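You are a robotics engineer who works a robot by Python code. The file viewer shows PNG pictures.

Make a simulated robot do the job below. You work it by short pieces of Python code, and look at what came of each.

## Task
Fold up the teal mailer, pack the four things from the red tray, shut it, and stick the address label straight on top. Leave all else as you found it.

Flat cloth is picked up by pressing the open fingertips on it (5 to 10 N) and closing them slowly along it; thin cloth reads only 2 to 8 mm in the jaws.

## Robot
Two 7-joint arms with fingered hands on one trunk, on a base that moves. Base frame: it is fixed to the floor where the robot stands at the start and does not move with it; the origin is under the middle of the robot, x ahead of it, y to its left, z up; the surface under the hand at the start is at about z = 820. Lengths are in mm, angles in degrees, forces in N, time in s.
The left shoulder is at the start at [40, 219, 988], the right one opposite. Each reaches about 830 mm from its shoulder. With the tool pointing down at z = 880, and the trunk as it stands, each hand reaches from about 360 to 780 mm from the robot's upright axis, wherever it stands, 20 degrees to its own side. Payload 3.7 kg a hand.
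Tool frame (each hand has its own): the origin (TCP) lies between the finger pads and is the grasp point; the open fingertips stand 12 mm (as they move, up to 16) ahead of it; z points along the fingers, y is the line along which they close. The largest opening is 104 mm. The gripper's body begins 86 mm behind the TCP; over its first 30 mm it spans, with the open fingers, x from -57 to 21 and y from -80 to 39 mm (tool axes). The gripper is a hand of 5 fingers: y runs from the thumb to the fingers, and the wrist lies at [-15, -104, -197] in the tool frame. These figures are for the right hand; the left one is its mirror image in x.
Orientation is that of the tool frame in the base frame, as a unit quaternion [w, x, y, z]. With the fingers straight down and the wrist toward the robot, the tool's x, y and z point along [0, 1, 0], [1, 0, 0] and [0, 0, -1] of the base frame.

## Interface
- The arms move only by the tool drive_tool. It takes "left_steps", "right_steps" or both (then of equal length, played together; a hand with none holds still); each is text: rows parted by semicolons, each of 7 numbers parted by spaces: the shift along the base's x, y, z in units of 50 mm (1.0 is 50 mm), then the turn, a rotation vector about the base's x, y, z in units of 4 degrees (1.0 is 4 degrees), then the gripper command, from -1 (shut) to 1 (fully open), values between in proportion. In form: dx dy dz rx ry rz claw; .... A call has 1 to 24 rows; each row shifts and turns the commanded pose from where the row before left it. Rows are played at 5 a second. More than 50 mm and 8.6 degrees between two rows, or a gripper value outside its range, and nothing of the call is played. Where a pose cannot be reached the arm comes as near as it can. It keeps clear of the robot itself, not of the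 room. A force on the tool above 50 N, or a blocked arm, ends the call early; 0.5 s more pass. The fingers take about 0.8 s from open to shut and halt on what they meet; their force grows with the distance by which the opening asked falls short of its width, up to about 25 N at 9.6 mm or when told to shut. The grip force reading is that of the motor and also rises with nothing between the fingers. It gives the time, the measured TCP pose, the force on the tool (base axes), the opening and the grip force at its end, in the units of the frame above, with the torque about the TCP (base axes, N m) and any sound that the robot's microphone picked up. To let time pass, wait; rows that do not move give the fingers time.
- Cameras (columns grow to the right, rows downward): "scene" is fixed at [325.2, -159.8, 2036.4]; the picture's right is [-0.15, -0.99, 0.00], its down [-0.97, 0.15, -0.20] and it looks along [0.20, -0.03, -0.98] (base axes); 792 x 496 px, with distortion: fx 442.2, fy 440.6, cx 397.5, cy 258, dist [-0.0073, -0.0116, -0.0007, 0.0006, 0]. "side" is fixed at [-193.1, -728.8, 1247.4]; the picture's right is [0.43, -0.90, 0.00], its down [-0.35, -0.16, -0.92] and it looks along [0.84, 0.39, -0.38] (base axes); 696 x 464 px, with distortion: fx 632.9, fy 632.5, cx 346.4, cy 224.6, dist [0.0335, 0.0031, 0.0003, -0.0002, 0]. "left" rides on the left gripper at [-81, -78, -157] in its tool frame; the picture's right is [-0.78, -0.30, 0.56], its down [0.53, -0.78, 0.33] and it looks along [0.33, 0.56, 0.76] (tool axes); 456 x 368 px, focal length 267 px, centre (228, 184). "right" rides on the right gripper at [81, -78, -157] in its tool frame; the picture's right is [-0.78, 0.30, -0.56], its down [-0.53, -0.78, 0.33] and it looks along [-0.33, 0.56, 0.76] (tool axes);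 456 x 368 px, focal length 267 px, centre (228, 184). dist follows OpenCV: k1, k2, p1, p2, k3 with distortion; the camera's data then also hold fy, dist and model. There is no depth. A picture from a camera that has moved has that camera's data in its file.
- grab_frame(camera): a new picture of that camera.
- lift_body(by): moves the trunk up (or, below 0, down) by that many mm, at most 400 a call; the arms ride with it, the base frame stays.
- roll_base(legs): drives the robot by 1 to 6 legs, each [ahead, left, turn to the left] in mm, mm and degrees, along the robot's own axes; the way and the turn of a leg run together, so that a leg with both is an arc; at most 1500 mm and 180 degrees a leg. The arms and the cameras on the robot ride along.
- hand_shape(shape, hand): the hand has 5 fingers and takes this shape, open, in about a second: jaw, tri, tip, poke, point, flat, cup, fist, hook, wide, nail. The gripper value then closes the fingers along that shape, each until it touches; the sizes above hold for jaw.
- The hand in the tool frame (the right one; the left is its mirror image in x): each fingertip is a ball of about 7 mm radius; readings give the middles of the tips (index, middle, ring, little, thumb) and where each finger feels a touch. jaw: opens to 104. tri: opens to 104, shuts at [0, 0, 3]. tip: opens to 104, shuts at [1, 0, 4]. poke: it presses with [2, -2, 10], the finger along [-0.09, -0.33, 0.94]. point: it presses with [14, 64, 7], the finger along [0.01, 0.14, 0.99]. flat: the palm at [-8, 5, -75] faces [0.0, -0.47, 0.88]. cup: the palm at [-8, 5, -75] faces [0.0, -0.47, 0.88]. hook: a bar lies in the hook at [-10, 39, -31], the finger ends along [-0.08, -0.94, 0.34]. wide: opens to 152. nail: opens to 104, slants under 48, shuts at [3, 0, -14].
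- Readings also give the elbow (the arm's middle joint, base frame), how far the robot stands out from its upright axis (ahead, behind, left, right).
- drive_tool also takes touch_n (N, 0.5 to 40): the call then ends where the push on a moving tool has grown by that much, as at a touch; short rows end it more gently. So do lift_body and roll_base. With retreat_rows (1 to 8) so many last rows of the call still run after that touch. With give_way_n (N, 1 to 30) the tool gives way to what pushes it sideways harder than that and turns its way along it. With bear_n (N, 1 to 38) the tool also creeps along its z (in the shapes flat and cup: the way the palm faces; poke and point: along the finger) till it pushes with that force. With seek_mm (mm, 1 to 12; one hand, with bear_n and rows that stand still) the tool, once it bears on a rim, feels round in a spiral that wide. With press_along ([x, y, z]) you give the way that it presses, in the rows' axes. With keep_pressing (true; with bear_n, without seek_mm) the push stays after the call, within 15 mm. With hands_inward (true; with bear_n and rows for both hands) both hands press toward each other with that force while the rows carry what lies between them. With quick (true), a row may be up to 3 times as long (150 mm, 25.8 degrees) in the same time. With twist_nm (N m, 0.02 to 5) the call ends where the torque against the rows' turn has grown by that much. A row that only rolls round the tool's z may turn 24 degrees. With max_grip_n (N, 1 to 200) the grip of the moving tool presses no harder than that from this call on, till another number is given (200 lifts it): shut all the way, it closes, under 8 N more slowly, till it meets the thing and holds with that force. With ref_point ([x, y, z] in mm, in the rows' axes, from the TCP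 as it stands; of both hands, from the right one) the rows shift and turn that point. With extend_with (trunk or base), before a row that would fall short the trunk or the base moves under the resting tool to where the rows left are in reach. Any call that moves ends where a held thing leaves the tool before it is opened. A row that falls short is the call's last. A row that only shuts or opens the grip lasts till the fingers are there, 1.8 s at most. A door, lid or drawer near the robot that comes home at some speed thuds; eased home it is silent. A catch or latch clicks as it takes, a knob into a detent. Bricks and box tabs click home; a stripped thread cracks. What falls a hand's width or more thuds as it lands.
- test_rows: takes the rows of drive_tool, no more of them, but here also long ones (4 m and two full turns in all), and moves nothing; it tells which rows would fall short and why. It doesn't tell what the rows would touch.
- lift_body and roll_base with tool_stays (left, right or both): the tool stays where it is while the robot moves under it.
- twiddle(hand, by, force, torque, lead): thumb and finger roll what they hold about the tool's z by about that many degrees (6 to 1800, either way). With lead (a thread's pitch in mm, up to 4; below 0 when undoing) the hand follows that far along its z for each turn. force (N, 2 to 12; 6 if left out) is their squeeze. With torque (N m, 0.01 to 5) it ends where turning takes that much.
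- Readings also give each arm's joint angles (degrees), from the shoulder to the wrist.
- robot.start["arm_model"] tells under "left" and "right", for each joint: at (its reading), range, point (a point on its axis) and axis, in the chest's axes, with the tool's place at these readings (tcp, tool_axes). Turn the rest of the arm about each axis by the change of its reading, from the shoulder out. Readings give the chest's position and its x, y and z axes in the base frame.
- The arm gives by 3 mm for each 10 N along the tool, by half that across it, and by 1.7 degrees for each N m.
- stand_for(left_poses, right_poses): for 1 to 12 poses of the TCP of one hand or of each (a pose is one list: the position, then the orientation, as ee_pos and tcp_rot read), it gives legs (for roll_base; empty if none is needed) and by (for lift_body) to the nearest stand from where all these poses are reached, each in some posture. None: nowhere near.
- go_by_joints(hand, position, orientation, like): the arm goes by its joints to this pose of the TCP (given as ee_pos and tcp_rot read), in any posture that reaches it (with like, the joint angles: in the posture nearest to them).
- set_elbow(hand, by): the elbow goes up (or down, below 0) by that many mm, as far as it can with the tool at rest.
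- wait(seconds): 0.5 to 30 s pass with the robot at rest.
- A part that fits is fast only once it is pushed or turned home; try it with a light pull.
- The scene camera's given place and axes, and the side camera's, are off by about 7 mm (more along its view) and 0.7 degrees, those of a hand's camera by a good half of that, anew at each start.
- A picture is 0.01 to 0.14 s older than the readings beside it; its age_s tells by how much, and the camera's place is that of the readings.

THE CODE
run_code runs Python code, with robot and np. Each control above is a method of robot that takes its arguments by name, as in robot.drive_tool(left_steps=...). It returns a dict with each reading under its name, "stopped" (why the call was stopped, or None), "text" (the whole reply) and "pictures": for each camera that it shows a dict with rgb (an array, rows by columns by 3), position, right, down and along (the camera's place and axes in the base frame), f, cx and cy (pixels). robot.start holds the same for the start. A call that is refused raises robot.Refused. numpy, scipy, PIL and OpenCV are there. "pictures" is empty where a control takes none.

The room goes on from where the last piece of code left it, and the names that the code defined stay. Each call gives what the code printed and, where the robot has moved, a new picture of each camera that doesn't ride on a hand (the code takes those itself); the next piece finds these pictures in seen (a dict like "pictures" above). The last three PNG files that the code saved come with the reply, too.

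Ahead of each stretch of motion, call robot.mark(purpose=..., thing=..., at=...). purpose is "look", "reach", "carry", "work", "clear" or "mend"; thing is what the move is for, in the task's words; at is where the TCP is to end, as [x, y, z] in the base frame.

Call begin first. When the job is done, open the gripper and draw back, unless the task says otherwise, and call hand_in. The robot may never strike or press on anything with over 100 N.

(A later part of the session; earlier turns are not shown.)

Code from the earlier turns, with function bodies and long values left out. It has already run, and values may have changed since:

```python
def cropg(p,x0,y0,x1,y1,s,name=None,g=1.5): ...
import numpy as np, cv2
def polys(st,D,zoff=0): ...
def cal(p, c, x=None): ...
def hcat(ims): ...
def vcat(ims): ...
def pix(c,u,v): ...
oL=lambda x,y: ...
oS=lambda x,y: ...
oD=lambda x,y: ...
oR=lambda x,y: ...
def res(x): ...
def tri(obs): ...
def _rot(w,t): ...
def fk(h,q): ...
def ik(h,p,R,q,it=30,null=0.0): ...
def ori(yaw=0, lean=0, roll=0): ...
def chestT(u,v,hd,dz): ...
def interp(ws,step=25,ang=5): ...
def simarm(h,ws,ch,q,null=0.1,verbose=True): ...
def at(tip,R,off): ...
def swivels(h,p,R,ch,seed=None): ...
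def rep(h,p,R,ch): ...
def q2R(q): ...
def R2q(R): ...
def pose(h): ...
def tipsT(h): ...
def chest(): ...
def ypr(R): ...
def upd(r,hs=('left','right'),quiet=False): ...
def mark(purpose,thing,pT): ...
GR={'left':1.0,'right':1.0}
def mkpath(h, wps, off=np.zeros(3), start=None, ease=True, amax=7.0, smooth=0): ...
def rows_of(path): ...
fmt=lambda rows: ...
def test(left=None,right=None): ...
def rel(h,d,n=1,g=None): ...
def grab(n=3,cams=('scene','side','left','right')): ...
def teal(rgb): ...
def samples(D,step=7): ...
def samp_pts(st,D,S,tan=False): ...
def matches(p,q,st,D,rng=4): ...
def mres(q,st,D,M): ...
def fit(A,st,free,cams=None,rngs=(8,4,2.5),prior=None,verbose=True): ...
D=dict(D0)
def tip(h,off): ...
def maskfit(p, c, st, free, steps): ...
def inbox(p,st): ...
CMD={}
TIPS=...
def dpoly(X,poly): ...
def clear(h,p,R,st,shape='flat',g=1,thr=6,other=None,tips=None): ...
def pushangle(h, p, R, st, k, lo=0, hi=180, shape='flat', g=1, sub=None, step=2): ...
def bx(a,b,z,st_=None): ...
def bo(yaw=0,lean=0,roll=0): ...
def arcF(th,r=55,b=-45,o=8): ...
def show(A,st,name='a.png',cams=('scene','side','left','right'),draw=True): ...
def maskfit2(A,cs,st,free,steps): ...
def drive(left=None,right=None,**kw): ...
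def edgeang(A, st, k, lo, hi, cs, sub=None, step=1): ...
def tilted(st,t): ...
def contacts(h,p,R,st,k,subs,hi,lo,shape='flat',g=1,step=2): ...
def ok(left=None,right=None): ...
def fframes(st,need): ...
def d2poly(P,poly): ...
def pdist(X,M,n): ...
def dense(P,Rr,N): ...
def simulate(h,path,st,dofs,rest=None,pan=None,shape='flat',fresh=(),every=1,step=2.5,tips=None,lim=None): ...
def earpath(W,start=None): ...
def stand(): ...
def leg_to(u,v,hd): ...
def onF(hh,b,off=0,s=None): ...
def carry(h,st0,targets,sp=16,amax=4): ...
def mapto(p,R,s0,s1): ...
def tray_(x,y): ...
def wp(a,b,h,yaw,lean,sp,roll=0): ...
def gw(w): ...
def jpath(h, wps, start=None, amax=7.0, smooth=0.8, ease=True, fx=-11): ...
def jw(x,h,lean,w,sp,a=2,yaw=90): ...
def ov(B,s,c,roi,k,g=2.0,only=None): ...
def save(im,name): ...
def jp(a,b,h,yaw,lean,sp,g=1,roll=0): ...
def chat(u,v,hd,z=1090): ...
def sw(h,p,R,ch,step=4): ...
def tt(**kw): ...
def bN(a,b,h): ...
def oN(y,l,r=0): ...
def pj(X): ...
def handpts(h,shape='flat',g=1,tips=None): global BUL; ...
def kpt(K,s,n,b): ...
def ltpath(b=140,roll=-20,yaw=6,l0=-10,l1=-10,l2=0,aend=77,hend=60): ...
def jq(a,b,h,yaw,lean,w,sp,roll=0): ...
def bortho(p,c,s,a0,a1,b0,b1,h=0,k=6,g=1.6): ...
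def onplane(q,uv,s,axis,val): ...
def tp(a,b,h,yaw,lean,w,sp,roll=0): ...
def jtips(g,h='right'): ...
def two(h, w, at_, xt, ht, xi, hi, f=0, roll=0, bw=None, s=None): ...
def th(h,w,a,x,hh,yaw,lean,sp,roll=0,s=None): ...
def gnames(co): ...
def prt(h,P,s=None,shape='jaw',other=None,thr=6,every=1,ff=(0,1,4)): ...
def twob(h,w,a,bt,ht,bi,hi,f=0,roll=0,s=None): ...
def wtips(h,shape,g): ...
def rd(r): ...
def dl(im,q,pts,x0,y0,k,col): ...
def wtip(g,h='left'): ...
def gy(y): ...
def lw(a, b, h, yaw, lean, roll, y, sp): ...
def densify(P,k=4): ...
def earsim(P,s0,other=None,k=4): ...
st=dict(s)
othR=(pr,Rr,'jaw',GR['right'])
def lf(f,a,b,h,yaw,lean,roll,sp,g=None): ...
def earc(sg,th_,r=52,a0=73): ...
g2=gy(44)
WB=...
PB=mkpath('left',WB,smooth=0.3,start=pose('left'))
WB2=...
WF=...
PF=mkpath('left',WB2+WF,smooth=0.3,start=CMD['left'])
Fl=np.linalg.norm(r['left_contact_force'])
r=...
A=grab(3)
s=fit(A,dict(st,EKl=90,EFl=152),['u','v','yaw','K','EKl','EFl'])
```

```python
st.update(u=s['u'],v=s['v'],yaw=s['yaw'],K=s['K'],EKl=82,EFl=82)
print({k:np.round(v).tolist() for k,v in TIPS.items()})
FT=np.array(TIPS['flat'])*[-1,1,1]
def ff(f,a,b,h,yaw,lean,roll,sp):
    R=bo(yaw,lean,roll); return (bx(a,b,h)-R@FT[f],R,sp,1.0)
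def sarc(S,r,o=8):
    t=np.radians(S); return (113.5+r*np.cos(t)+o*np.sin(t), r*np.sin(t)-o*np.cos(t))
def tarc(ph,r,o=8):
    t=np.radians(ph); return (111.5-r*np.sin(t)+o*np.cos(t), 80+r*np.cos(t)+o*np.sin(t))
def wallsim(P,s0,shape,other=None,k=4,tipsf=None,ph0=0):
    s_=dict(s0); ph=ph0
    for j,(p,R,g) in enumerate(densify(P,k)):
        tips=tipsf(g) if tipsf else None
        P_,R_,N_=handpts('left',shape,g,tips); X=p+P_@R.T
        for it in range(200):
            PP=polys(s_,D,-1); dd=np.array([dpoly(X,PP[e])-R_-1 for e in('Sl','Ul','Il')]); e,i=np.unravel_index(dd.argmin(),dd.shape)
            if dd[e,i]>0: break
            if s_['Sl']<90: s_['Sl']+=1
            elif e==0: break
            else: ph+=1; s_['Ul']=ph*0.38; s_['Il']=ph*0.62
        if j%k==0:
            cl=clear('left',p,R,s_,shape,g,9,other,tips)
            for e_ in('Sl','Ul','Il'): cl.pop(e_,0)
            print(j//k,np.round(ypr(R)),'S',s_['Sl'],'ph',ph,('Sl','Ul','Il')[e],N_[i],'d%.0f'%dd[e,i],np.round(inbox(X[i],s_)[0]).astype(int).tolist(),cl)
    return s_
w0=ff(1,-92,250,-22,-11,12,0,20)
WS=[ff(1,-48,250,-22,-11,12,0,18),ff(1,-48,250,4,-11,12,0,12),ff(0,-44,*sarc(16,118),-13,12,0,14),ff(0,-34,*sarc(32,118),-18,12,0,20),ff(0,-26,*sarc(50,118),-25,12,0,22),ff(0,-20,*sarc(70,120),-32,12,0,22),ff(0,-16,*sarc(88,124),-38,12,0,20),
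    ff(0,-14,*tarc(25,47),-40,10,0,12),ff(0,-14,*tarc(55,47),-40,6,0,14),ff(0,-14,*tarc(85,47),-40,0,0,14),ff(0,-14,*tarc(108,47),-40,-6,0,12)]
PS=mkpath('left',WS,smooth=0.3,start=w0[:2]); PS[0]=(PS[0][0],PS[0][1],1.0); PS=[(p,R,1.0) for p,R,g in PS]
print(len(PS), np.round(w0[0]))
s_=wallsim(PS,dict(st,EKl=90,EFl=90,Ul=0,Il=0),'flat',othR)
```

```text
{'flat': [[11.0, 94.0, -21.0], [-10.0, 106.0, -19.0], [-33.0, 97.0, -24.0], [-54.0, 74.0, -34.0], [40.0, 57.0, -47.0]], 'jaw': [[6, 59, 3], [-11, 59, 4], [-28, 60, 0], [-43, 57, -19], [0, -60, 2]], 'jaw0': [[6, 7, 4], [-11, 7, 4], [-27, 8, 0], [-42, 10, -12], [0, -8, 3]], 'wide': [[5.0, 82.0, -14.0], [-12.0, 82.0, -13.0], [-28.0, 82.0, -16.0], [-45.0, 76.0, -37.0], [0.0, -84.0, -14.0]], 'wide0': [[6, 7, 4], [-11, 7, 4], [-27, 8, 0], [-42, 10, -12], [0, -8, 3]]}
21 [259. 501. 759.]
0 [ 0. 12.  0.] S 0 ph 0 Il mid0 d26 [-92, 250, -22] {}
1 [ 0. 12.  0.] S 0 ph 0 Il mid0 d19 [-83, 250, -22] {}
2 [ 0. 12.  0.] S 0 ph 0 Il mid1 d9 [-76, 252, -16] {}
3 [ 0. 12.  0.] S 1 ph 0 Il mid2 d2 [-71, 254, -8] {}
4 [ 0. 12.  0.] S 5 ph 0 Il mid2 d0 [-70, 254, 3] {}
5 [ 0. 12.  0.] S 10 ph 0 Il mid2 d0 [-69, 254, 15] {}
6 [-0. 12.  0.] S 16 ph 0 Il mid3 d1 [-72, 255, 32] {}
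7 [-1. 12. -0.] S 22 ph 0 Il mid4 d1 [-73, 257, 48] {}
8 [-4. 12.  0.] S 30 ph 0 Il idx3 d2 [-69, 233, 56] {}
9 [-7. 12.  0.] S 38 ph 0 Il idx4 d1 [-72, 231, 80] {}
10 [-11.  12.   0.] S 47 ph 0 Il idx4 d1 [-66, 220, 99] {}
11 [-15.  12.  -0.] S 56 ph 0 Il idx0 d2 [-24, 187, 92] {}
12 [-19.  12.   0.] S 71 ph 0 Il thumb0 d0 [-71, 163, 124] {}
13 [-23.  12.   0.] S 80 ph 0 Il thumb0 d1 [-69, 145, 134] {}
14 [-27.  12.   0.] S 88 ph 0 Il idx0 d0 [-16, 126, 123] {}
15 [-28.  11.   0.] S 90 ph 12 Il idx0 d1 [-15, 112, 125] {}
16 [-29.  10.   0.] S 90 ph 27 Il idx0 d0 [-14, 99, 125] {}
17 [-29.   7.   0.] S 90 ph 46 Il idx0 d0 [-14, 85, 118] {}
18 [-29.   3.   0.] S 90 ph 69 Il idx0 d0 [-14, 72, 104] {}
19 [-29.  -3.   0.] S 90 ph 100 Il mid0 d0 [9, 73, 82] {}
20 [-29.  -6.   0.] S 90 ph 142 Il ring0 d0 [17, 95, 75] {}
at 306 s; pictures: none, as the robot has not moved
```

```python
w0=ff(1,-96,250,-24,-11,12,0,20)
WS=[ff(1,-48,250,-24,-11,12,0,18),ff(1,-48,250,0,-11,12,0,12),ff(0,-48,*sarc(14,118),-14,12,0,14),ff(0,-40,*sarc(32,118),-22,12,0,20),ff(0,-32,*sarc(50,118),-32,12,0,22),ff(0,-26,*sarc(70,120),-42,12,0,22),ff(0,-20,*sarc(88,124),-45,12,0,20),
    ff(0,-16,*tarc(25,47),-45,10,-4,12),ff(0,-14,*tarc(55,47),-43,7,-9,14),ff(0,-14,*tarc(85,47),-40,4,-15,14),ff(0,-14,*tarc(110,47),-38,0,-22,12)]
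GRs=GR['left']; GR['left']=1.0
PS=mkpath('left',WS,smooth=0.3,start=w0[:2]); GR['left']=GRs
s_=wallsim(PS,dict(st,EKl=90,EFl=90,Ul=0,Il=0),'flat',othR)
WO=[lf(4,*earc(-1,t,r,75),h,y,le,ro,sp,g2) for t,r,h,y,le,ro,sp in((125,52,36,42,0,-16,16),(92,52,38,34,0,-15,18),(65,54,46,27,0,-14,22))]+[lf(4,-70,180,62,16,4,-10,30,g2),lf(4,-160,235,40,2,9,-4,36,0.2),(w0[0],w0[1],36,0.4)]
PO=mkpath('left',WO,smooth=0.5,start=CMD['left'])
for p,R,g in PO: print(np.round(p),np.round(ypr(R)),clear('left',p,R,dict(st,EFl=150),'wide',g,12,othR,wtip(g)))
print(tt(left=PO))
```

```text
0 [ 0. 12.  0.] S 0 ph 0 Il mid0 d30 [-96, 250, -24] {}
1 [ 0. 12.  0.] S 0 ph 0 Il mid0 d23 [-87, 250, -24] {}
2 [ 0. 12.  0.] S 0 ph 0 Il mid1 d13 [-80, 252, -18] {}
3 [ 0. 12.  0.] S 0 ph 0 Il mid2 d4 [-73, 254, -11] {}
4 [ 0. 12.  0.] S 3 ph 0 Il mid2 d0 [-70, 254, -1] {}
5 [ 0. 12.  0.] S 8 ph 0 Il mid2 d0 [-70, 254, 11] {}
6 [-1. 12.  0.] S 14 ph 0 Il mid3 d1 [-74, 256, 28] {'table': 'mid0:7'}
7 [-2. 12.  0.] S 20 ph 0 Il mid4 d2 [-76, 258, 45] {}
8 [-6. 12.  0.] S 28 ph 0 Il mid4 d2 [-69, 254, 62] {}
9 [-10.  12.  -0.] S 36 ph 0 Il idx3 d1 [-68, 230, 72] {}
10 [-16.  12.   0.] S 45 ph 0 Il idx4 d2 [-71, 225, 96] {}
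11 [-22.  12.   0.] S 54 ph 0 Il idx0 d1 [-31, 190, 90] {}
12 [-28.  12.  -0.] S 66 ph 0 Il idx0 d1 [-27, 170, 104] {}
13 [-32.  12.   0.] S 76 ph 0 Il idx0 d1 [-24, 151, 114] {}
14 [-33.  12.   0.] S 86 ph 0 Il idx0 d2 [-21, 131, 122] {}
15 [-34.  11.  -1.] S 90 ph 5 Il idx0 d0 [-19, 117, 124] {}
16 [-34.  11.  -3.] S 90 ph 19 Il idx0 d0 [-17, 106, 125] {}
17 [-33.   9.  -5.] S 90 ph 34 Il idx0 d1 [-16, 94, 123] {}
18 [-32.   8.  -8.] S 90 ph 50 Il idx0 d0 [-14, 82, 116] {}
19 [-30.   6. -11.] S 90 ph 68 Il mid0 d0 [9, 80, 102] {}
20 [-29.   4. -14.] S 90 ph 101 Il ring0 d0 [17, 97, 86] {}
21 [-27.   2. -19.] S 90 ph 595 Il lit0 d-3 [12, 128, 69] {'EKl': 'ring1:6'}
22 [-27.  -0. -22.] S 90 ph 1395 Il palm d-7 [-33, 161, 126] {'EFl': 'ring2:7', 'EKl': 'ring1:1'}
[466. 382. 861.] [ 60.  -0. -18.] {'EFl': 'thumb1:-1', 'EKl': 'idx0:5', 'other': 'wrist-cam:43'}
[471. 389. 861.] [ 58.   0. -17.] {'EFl': 'thumb1:6', 'EKl': 'idx0:9'}
[479. 401. 861.] [ 54.   0. -16.] {}
[483. 418. 862.] [ 49.   0. -15.] {}
[481. 434. 866.] [ 43.   0. -15.] {}
[468. 450. 875.] [ 36.   1. -13.] {}
[445. 463. 885.] [ 30.   3. -11.] {}
[417. 474. 887.] [25.  5. -9.] {}
[385. 484. 881.] [20.  7. -7.] {}
[354. 494. 873.] [14.  9. -4.] {}
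[329. 497. 851.] [11. 10. -3.] {}
[308. 498. 824.] [ 8. 10. -2.] {}
[287. 499. 797.] [ 5. 11. -1.] {}
[266. 500. 770.] [ 2. 12. -1.] {}
[255. 500. 757.] [ 0. 12.  0.] {}
every row is in reach
at 306 s; pictures: scene, side
```

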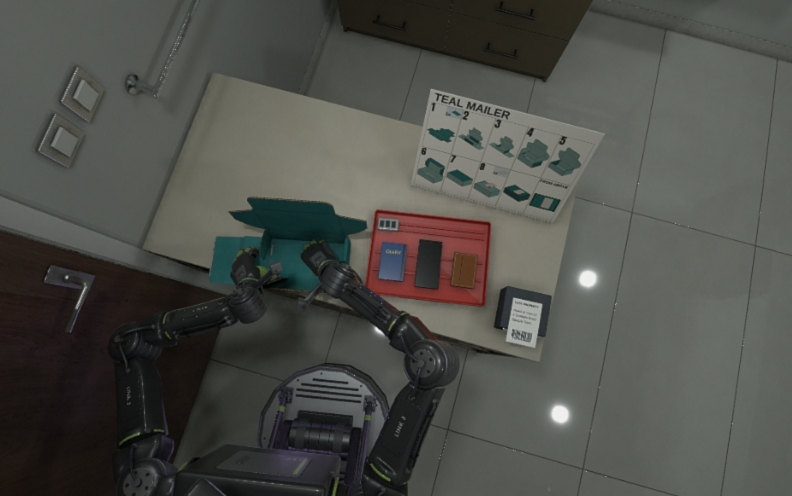

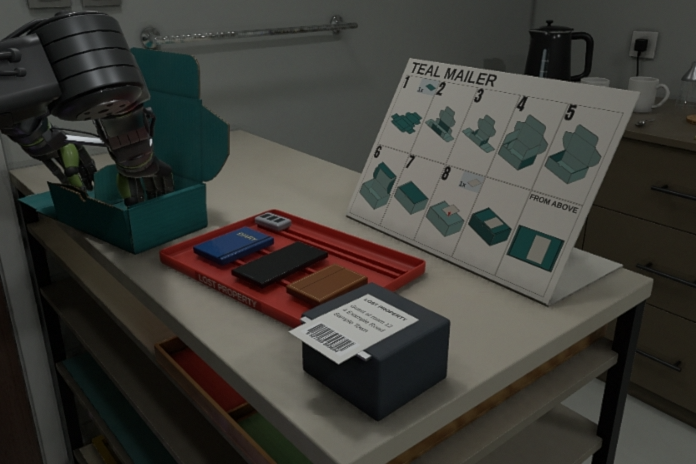

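```python
mark('reach','left side wall of the mailer',w0[0])
r=drive(left=PO)
r=robot.hand_shape(shape='flat',hand='left'); upd(r); GR['left']=1.0; rd(r)
A=grab(3)
s=fit(A,dict(st,EKl=82,EFl=85),['u','v','yaw','K','F','EKl','EFl'])
show(A,s,'a.png')
print(np.round([inbox(t,s)[0] for t in tipsT('left')],1), np.round(tipsT('left')), r['left_elbow'], CMD['left'][0]-pose('left')[0])
```

```text
t=310.4  {'right_still pressing with': 20, 'right_touch': [[8.6, 36.8, 11.4], [-9.6, 35.6, 10.6], None, None, [3.7, -41.0, 10.4]], "left joints allow a turn about the tool's z of": [20.0, -100.0]}
  l p [256.4 501.6 757.3] ypr [ 0.8 12.1 -0.1] F [-0.1 -0.2  0.4] w 106.9 g 0.2 elb [ -68.  704. 1063.] q [40, 86, -82, 137, -1, -44, 84]
t=311.3  {'right_still pressing with': 20, 'right_touch': [[10.2, 35.6, 11.1], [-9.6, 35.3, 10.5], None, None, [2.7, -41.0, 10.6]]}
  l p [256.6 501.4 757.4] ypr [ 0.8 12.1 -0.1] F [-0.1 -0.3  0. ] w 0.0 g 0.0 elb [ -69.  701. 1061.] q [40, 86, -82, 137, -1, -44, 84]
  r p [501.6 250.3 834.7] ypr [56.1  0.1  0.3] F [ 1.1  0.4 19.3] w 56.7 g 0.4 elb [ 340.  -92. 1144.] q [102, 21, -120, 85, 91, -30, 22]
left F(T) [-0.1 -0.3  0. ] tq [0.02, 0.01, 0.0] tips [[-11.1, 90.9, -17.5], [10.9, 102.9, -15.2], [31.8, 96.3, -23.4], [54.3, 73.5, -33.4], [-47.7, 52.3, -44.6]] touch None
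right F(T) [ 1.1  0.4 19.3] tq [-0.06, 0.12, 0.0] tips [[6.2, 33.8, 3.3], [-12.1, 37.1, 2.9], [-27.3, 35.8, 1.9], [-41.8, 37.7, -12.7], [-0.9, -35.5, 2.8]] touch [[10.2, 35.6, 11.1], [-9.6, 35.3, 10.5], None, None, [2.7, -41.0, 10.6]]
[] None
u=499.0(0.4) v=285.9(0.4) yaw=11.4(0.1) K=84.8(0.1) F=91.2(1.3) EKl=83.1(1.8) EFl=69.2(2.4) {'scene': (194, 0.3), 'side': (132, 0.31), 'left': (31, 1.69), 'right': (2, 1.8)}
[[-113.5  232.6  -28.4]
 [ -97.5  251.9  -28.1]
 [-101.7  274.   -21.5]
 [-121.5  300.6  -16.6]
 [-162.9  204.6   -9.9]] [[342. 492. 794.]
 [354. 514. 794.]
 [345. 535. 800.]
 [321. 557. 805.]
 [299. 454. 812.]] [228.7, 666.0, 1060.6] [-1.2 -1.2 -0.5]
at 311 s; pictures: scene, side, a.png
```

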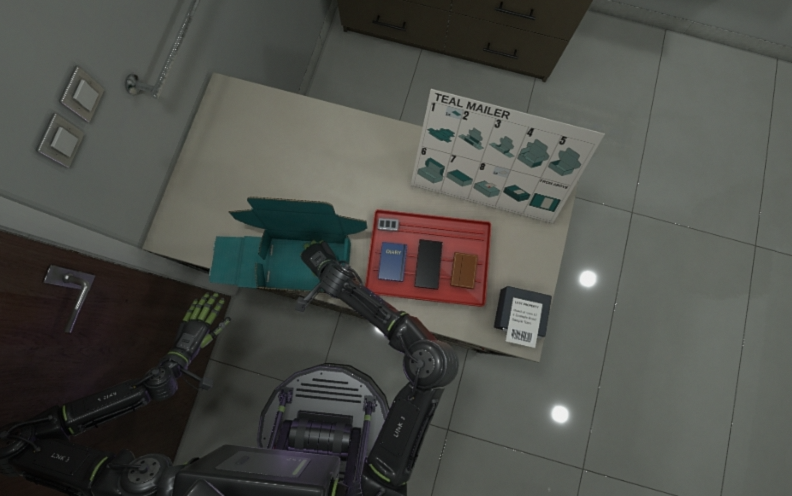

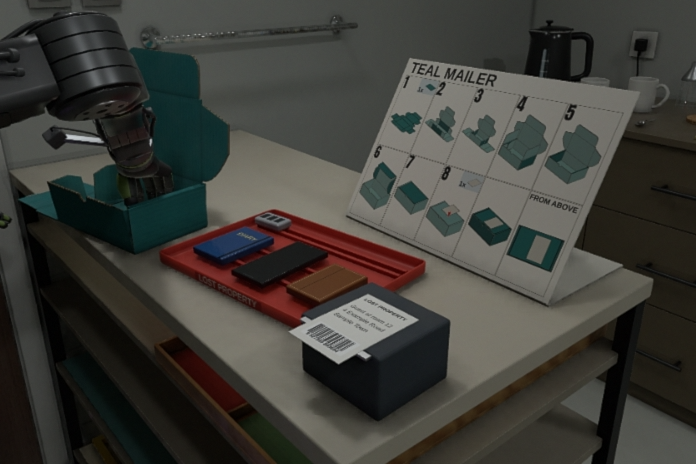

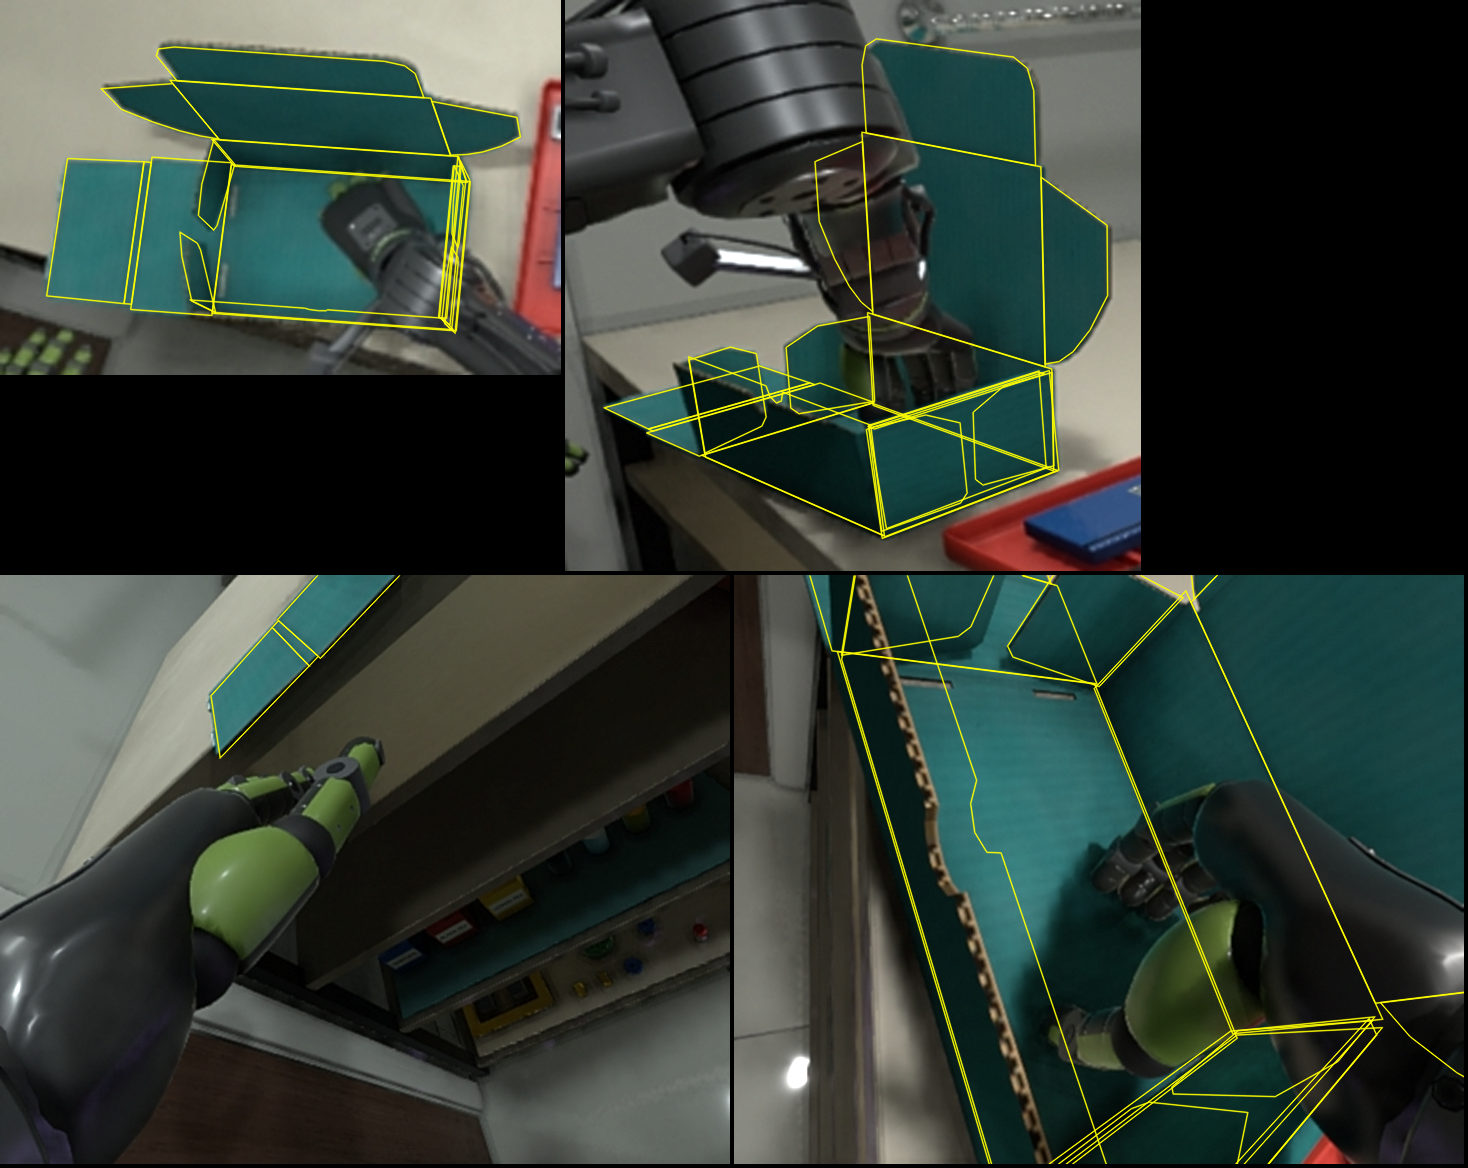

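```python
st.update(u=s['u'],v=s['v'],yaw=s['yaw'],F=84,EKl=83,EFl=77)
WS=[ff(1,-48,250,-24,-11,12,0,18),ff(1,-48,250,0,-11,12,0,12),ff(0,-48,*sarc(14,118),-14,12,0,14),ff(0,-40,*sarc(32,118),-22,12,0,20),ff(0,-32,*sarc(50,118),-32,12,0,20),ff(0,-26,*sarc(70,120),-42,12,0,20),ff(0,-20,*sarc(88,124),-46,12,0,18),
    ff(0,-16,*tarc(25,47),-46,11,2,12),ff(0,-14,*tarc(55,47),-46,10,6,14),ff(0,-14,*tarc(85,47),-46,9,11,14),ff(0,-14,*tarc(106,47),-46,8,16,12)]
PS=mkpath('left',WS,smooth=0.3,start=CMD['left'])
s_=wallsim(PS,dict(st,EKl=90,EFl=90,Ul=0,Il=0),'flat',othR)
print(tt(left=PS))
mark('work','left side wall of the mailer',PS[-1][0])
r=drive(left=PS[:12]); Fl=np.linalg.norm(r['left_contact_force'])
if Fl<5 and not r['stopped']:
    r=drive(left=PS[11:16])
rd(r)
A=grab(3)
s=fit(A,dict(st,Sl=88,EKl=89,EFl=89),['u','v','yaw','K','Sl','Il'])
show(A,s,'a.png')
```

```text
0 [ 0. 12.  0.] S 0 ph 0 Il mid0 d30 [-97, 249, -24] {}
1 [ 0. 12.  0.] S 0 ph 0 Il mid0 d24 [-88, 249, -24] {}
2 [ 0. 12. -0.] S 0 ph 0 Il mid1 d14 [-81, 252, -18] {}
3 [ 0. 12. -0.] S 0 ph 0 Il mid2 d4 [-74, 254, -11] {}
4 [ 0. 12. -0.] S 3 ph 0 Il mid2 d1 [-70, 254, -2] {'table': 'mid0:9'}
5 [ 0. 12. -0.] S 8 ph 0 Il mid2 d1 [-70, 254, 10] {'table': 'mid0:9'}
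6 [-1. 12. -0.] S 13 ph 0 Il mid3 d0 [-74, 256, 27] {'table': 'mid0:7'}
7 [-2. 12.  0.] S 19 ph 0 Il mid3 d1 [-66, 255, 38] {}
8 [-6. 12.  0.] S 27 ph 0 Il mid4 d0 [-69, 255, 61] {}
9 [-10.  12.  -0.] S 35 ph 0 Il idx3 d0 [-69, 231, 70] {}
10 [-15.  12.   0.] S 43 ph 0 Il idx3 d0 [-63, 222, 87] {}
11 [-21.  12.  -0.] S 51 ph 0 Il idx0 d1 [-32, 194, 86] {}
12 [-26.  12.   0.] S 62 ph 0 Il idx0 d1 [-28, 177, 99] {}
13 [-31.  12.  -0.] S 72 ph 0 Il idx0 d1 [-26, 159, 111] {}
14 [-33.  12.   0.] S 81 ph 0 Il idx0 d2 [-23, 142, 118] {}
15 [-35.  12.   0.] S 89 ph 0 Il idx0 d2 [-20, 125, 124] {}
16 [-35.  12.   1.] S 90 ph 11 Il idx0 d0 [-18, 113, 125] {}
17 [-35.  11.   2.] S 90 ph 25 Il idx0 d0 [-16, 100, 126] {}
18 [-35.  10.   4.] S 90 ph 43 Il idx0 d0 [-15, 87, 119] {}
19 [-35.  10.   7.] S 90 ph 61 Il idx0 d0 [-14, 76, 110] {}
20 [-35.   9.  10.] S 90 ph 81 Il idx0 d1 [-14, 68, 96] {}
21 [-35.   8.  14.] S 90 ph 98 Il idx0 d0 [-14, 65, 82] {}
22 [-35.   8.  16.] S 90 ph 107 Il idx0 d0 [-14, 64, 75] {}
every row is in reach
t=314.8  {'left_touch': [[-15.1, 102.5, -34.5], None, None, None, None], 'right_still pressing with': 20, 'right_touch': [[8.6, 35.0, 11.1], [-9.3, 35.9, 11.2], None, None, [3.2, -40.9, 11.5]], "left joints allow a turn about the tool's z of": [190.0, -140.0]}
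  l p [353.4 512.3 867.9] ypr [-20.7  12.    0. ] F [-0.   1.3  0. ] w 96.1 g 0.0 elb [ -40.  704. 1071.] q [68, 82, -77, 122, 71, -36, 16]
t=316.1  {'left_touch': [[-16.7, 104.1, -23.8], None, None, None, None], 'right_still pressing with': 20, 'right_touch': [[9.0, 36.8, 10.8], [-10.1, 36.6, 11.5], None, None, [2.7, -41.2, 10.9]], "left joints allow a turn about the tool's z of": [170.0, -150.0]}
  l p [390.6 464.2 905.4] ypr [-34.4  11.9  -0.1] F [-0.2  1.3  0.5] w 0.2 g 0.1 elb [  25.  694. 1062.] q [74, 70, -73, 114, 88, -44, -3]
left F(T) [-0.2  1.3  0.5] tq [0.03, 0.01, 0.03] tips [[-12.2, 96.2, -24.2], [9.9, 104.0, -15.7], [32.9, 97.6, -24.3], [55.0, 73.3, -32.9], [-40.4, 56.2, -47.5]] touch [[-16.7, 104.1, -23.8], None, None, None, None]
right F(T) [ 1.1 -0.5 20.5] tq [-0.01, 0.1, 0.01] tips [[6.2, 33.8, 3.3], [-11.2, 36.9, 3.1], [-27.3, 35.8, 1.9], [-41.8, 37.7, -12.7], [-0.1, -36.3, 2.3]] touch [[9.0, 36.8, 10.8], [-10.1, 36.6, 11.5], None, None, [2.7, -41.2, 10.9]]
[] None
u=499.6(0.4) v=285.5(0.3) yaw=11.1(0.1) K=85.0(0.1) Sl=81.4(1.0) Il=19.8(2.1) {'scene': (167, 0.23), 'side': (120, 0.27), 'left': (20, 0.5), 'right': (1, 0.21)}
at 316 s; pictures: scene, side, a.png
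```

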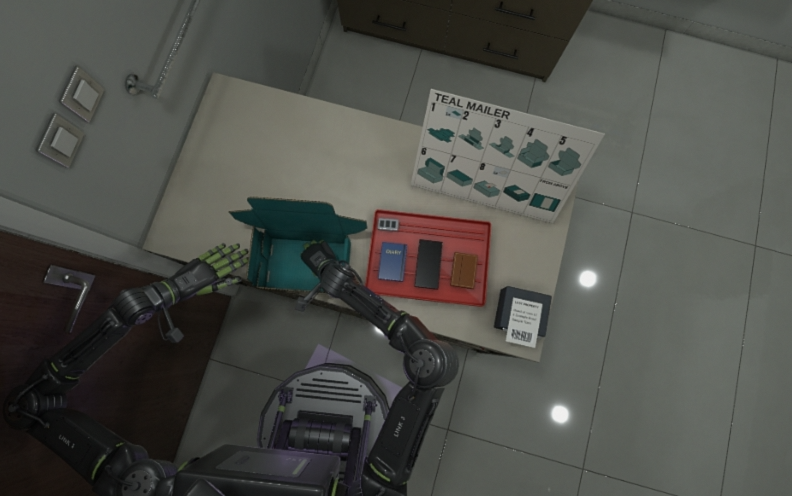

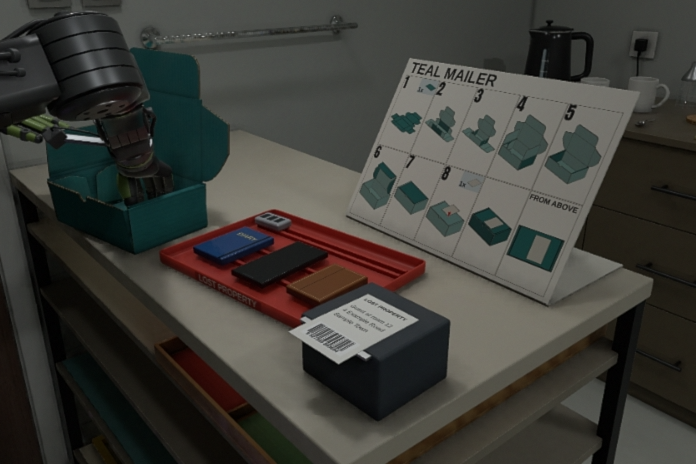

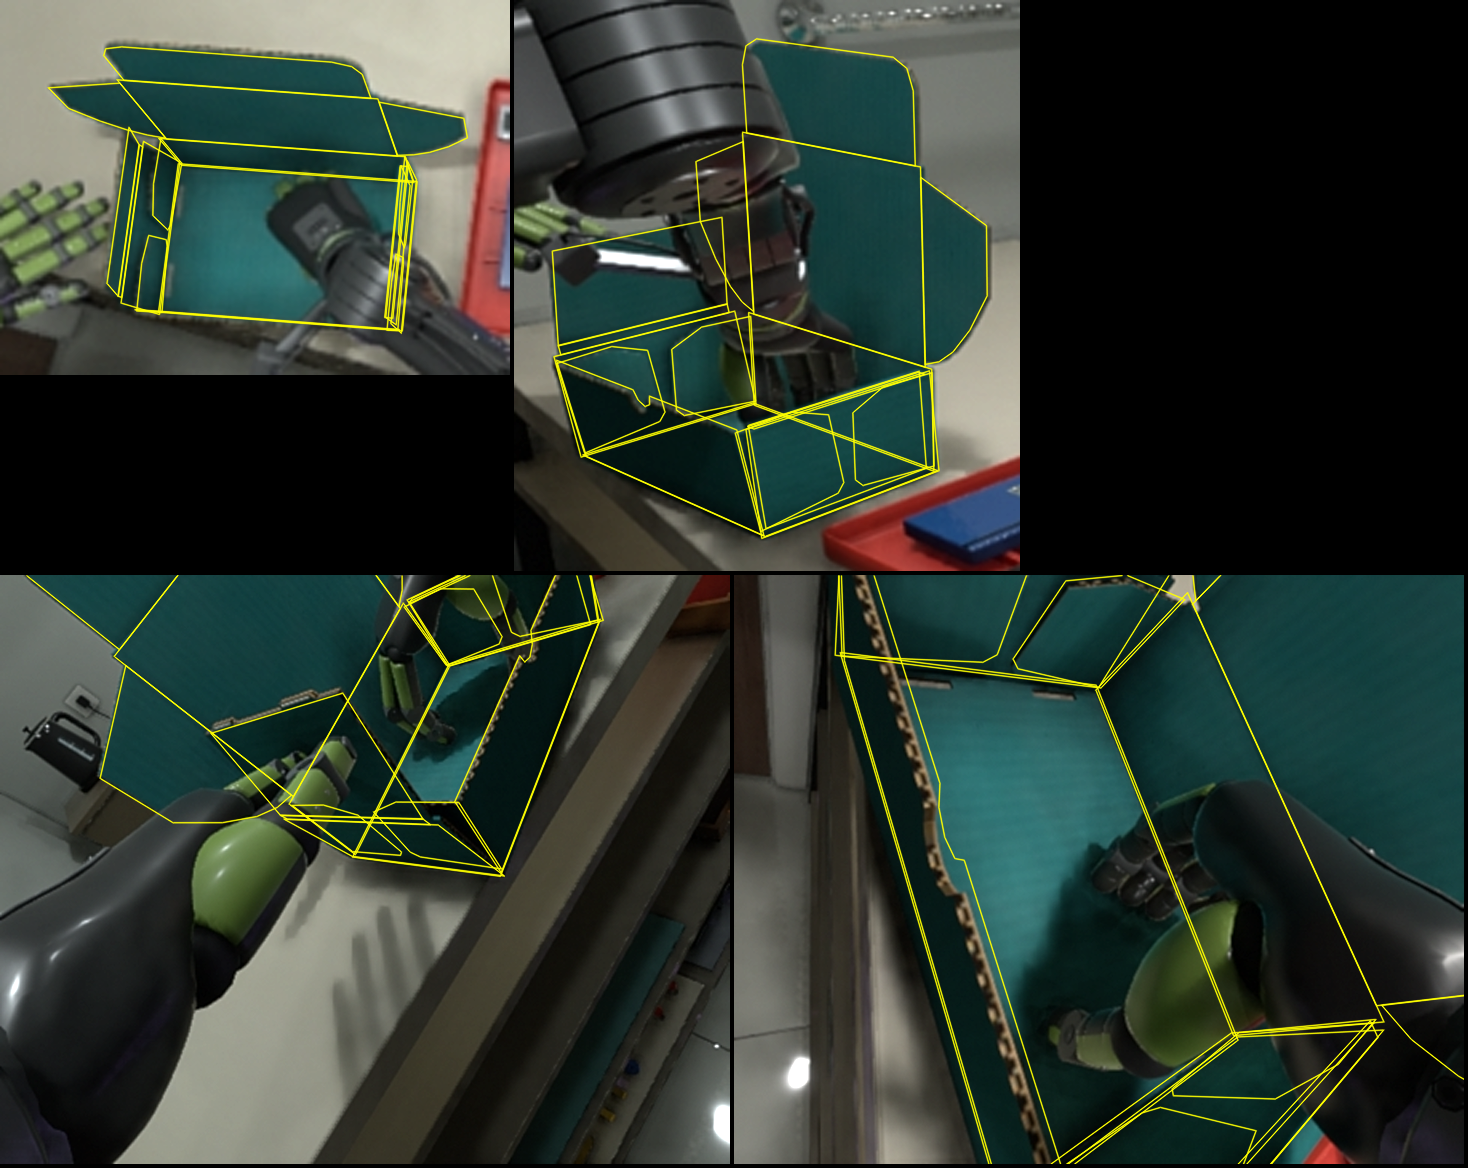

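```python
r=drive(left=PS[15:22]); rd(r)
A=grab(3)
s=fit(A,dict(st,Sl=86,Ul=35,Il=62,EKl=89,EFl=89),['u','v','yaw','K','Sl','Il'])
show(A,s,'a.png')
print(np.round([inbox(t,s)[0] for t in tipsT('left')],1))
```

```text
t=317.8  {'left_touch': [None, [10.2, 104.9, -12.5], None, None, None], 'right_still pressing with': 20, 'right_touch': [[9.1, 35.2, 10.5], [-8.5, 36.3, 10.9], None, None, [3.7, -40.9, 10.5]], "left joints allow a turn about the tool's z of": [200.0, -80.0]}
  l p [408.3 411.2 874. ] ypr [-34.5   8.8  14.1] F [-1.4  0.5  3. ] w 0.2 g 0.1 elb [  82.  673. 1045.] q [73, 59, -79, 121, 52, -53, 23]
left F(T) [-1.4  0.5  3. ] tq [-0.26, -0.15, 0.01] tips [[-12.9, 98.8, -29.1], [11.0, 104.3, -17.4], [32.9, 97.6, -24.3], [55.1, 74.3, -33.6], [-40.4, 56.2, -47.5]] touch [None, [10.2, 104.9, -12.5], None, None, None]
right F(T) [ 1.8 -0.2 18.7] tq [-0.03, 0.06, 0.03] tips [[6.2, 33.8, 3.3], [-11.2, 36.9, 3.1], [-27.3, 35.8, 1.9], [-41.8, 37.7, -12.7], [-0.1, -36.3, 2.3]] touch [[9.1, 35.2, 10.5], [-8.5, 36.3, 10.9], None, None, [3.7, -40.9, 10.5]]
[] None
u=499.7(0.5) v=285.7(0.4) yaw=11.2(0.2) K=85.0(0.1) Sl=89.4(0.6) Il=62.0(10.0) {'scene': (168, 0.29), 'side': (119, 0.5), 'left': (17, 0.94), 'right': (0, None)}
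[[-13.7  60.1  91.9]
 [  9.3  73.8  87.3]
 [ 17.4  93.5  98.2]
 [ 13.5 125.1 108.8]
 [-66.6  69.7  96.4]]
at 318 s; pictures: scene, side, a.png
```

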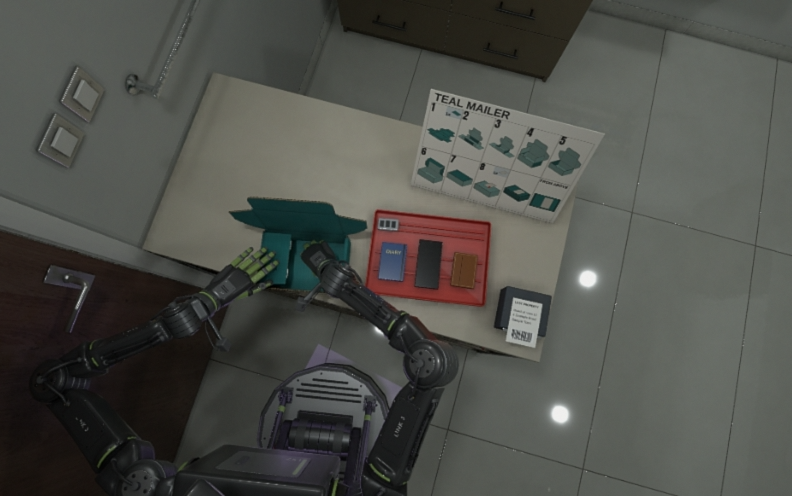

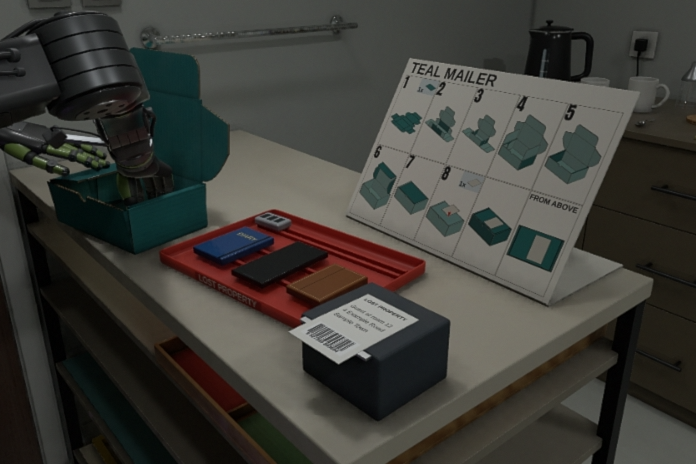

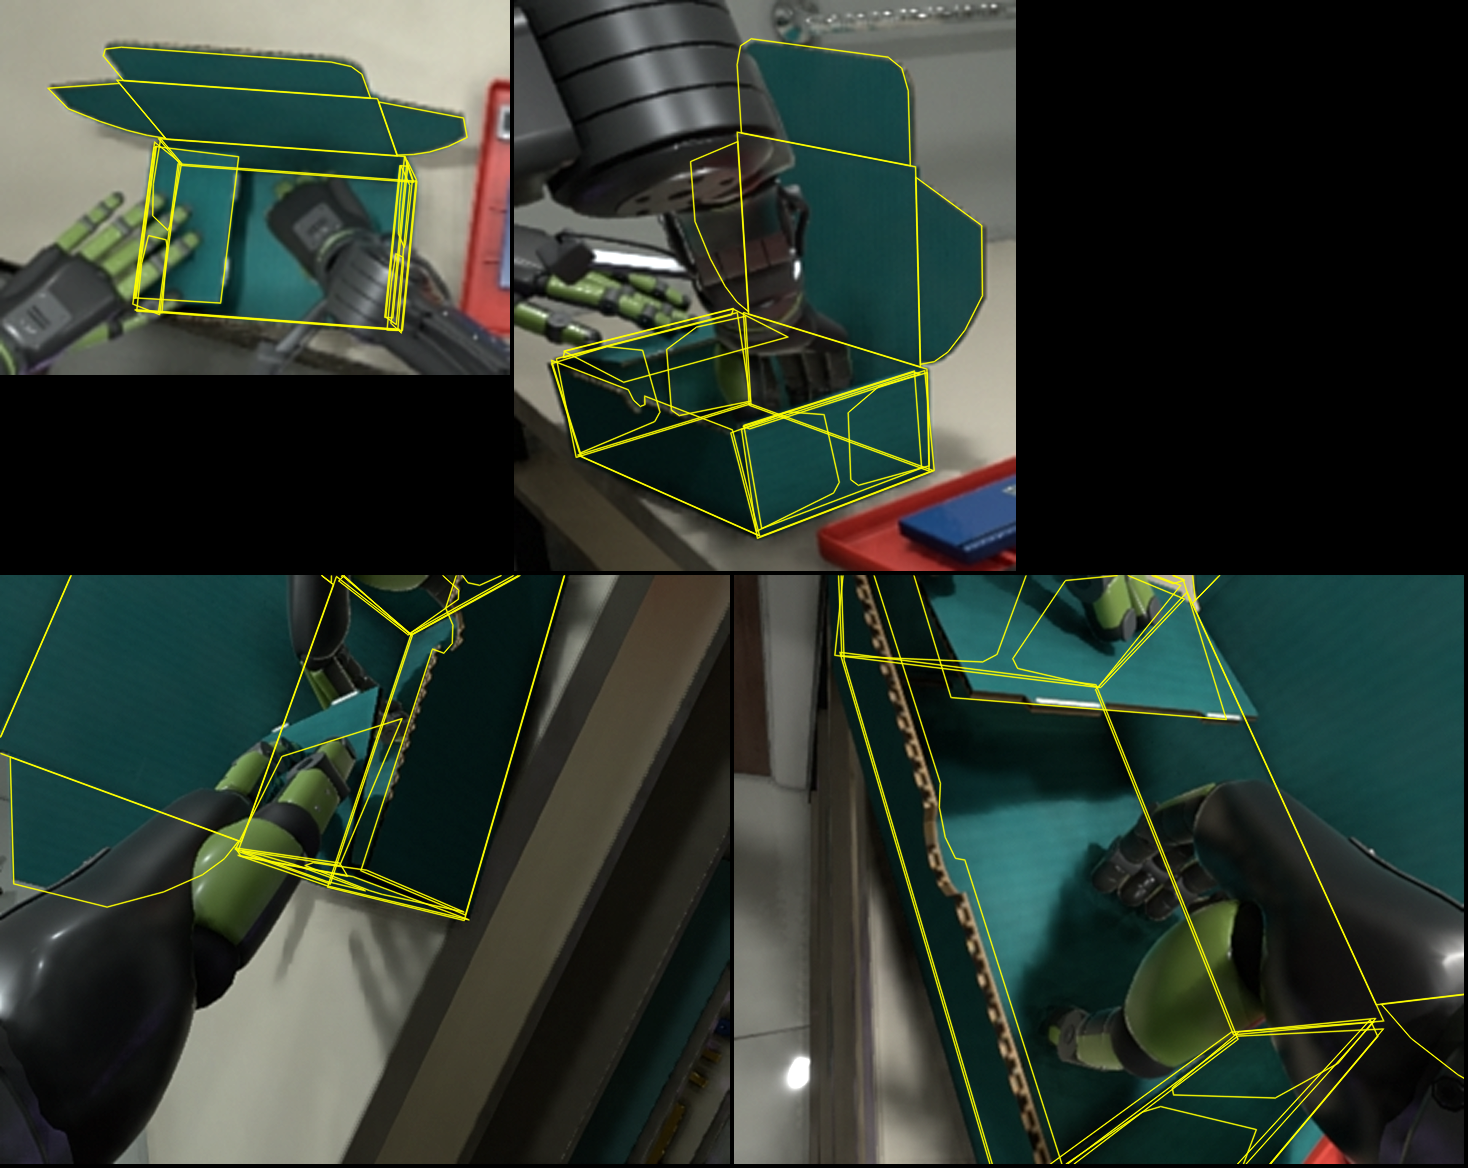

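```python
pc,Rc_=CMD['left']
ea=bx(1,0,0)-bx(0,0,0); eb=bx(0,1,0)-bx(0,0,0)
print(np.round(inbox(pc+Rc_@FT[0],st)))
P1=mkpath('left',[ff(0,-14,65,66,-46,8,20,8)],start=CMD['left'])
r=drive(left=P1); rd(r)
A=grab(2); save(hcat([cropg(A['side'],30,130,220,260,5,None,2.2),cropg(A['right'],0,0,456,200,2,None,2)]),'b.png')
WR_=[ff(0,-14,*tarc(80,47),-46,9,11,18),ff(0,-16,*tarc(45,48),-44,10,5,22),ff(0,-18,128,126,-40,12,0,24),ff(0,-20,170,120,-33,12,0,24),ff(0,-20,205,112,-26,10,0,20)]
P2=mkpath('left',WR_,smooth=0.3,start=CMD['left'])
assert ok(left=P2)
mark('clear','left side wall of the mailer',P2[-1][0])
r=drive(left=P2); rd(r)
A=grab(3)
s=fit(A,dict(st,Sl=50,Ul=15,Il=30,EKl=84,EFl=80),['u','v','yaw','K','Sl','Il'],rngs=(14,8,4,2.5),prior={'Sl':20,'Il':20})
show(A,s,'a.png')
```

```text
[[-14.  65.  82.]]
t=318.8  {'left_touch': [[-13.2, 95.5, -22.1], None, None, None, [-45.8, 57.8, -40.2]], 'right_still pressing with': 20, 'right_touch': [[9.2, 36.1, 11.4], [-9.6, 35.5, 11.2], None, None, [3.3, -40.5, 10.4]], "left joints allow a turn about the tool's z of": [210.0, -80.0]}
  l p [408.  411.4 860.7] ypr [-34.8   8.5  20. ] F [ 1.  -2.3  2.6] w 0.2 g 0.1 elb [  85.  672. 1036.] q [71, 58, -80, 123, 41, -56, 26]
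left F(T) [ 1.  -2.3  2.6] tq [-0.22, -0.06, -0.04] tips [[-12.2, 98.6, -26.3], [10.2, 108.0, -20.6], [32.9, 97.6, -24.3], [54.2, 72.7, -32.7], [-40.0, 57.2, -46.7]] touch [[-13.2, 95.5, -22.1], None, None, None, [-45.8, 57.8, -40.2]]
right F(T) [ 0.9  0.9 18.5] tq [-0.02, 0.11, 0.0] tips [[6.2, 33.8, 3.3], [-11.2, 36.9, 3.1], [-27.3, 35.8, 1.9], [-41.8, 37.7, -12.7], [-0.1, -36.3, 2.3]] touch [[9.2, 36.1, 11.4], [-9.6, 35.5, 11.2], None, None, [3.3, -40.5, 10.4]]
[] None
t=320.9  {'right_still pressing with': 20, 'right_touch': [[9.3, 36.9, 10.6], [-9.1, 36.2, 10.8], None, None, [3.5, -41.8, 10.7]], "left joints allow a turn about the tool's z of": [190.0, -140.0]}
  l p [357.5 515.5 897. ] ypr [-14.6  10.5   0.1] F [ 0.1 -0.  -0.3] w 0.2 g 0.1 elb [ -31.  705. 1075.] q [71, 81, -73, 123, 68, -46, 25]
left F(T) [ 0.1 -0.  -0.3] tq [0.01, 0.03, 0.0] tips [[-11.8, 96.2, -24.9], [10.8, 106.0, -20.6], [32.9, 97.6, -24.3], [54.3, 73.6, -33.7], [-39.8, 56.1, -47.1]] touch None
right F(T) [ 1.1  0.4 19.9] tq [0.0, 0.08, 0.01] tips [[6.2, 33.8, 3.3], [-10.8, 35.9, 2.6], [-27.3, 35.8, 1.9], [-41.8, 37.7, -12.7], [-0.7, -37.3, 3.2]] touch [[9.3, 36.9, 10.6], [-9.1, 36.2, 10.8], None, None, [3.5, -41.8, 10.7]]
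[] None
u=498.7(0.4) v=284.9(0.4) yaw=11.3(0.1) K=85.0(0.1) Sl=46.5(0.5) Il=30.6(0.8) {'scene': (183, 0.32), 'side': (129, 0.32), 'left': (19, 0.61), 'right': (2, 1.84)}
at 321 s; pictures: scene, side, b.png, a.png
```

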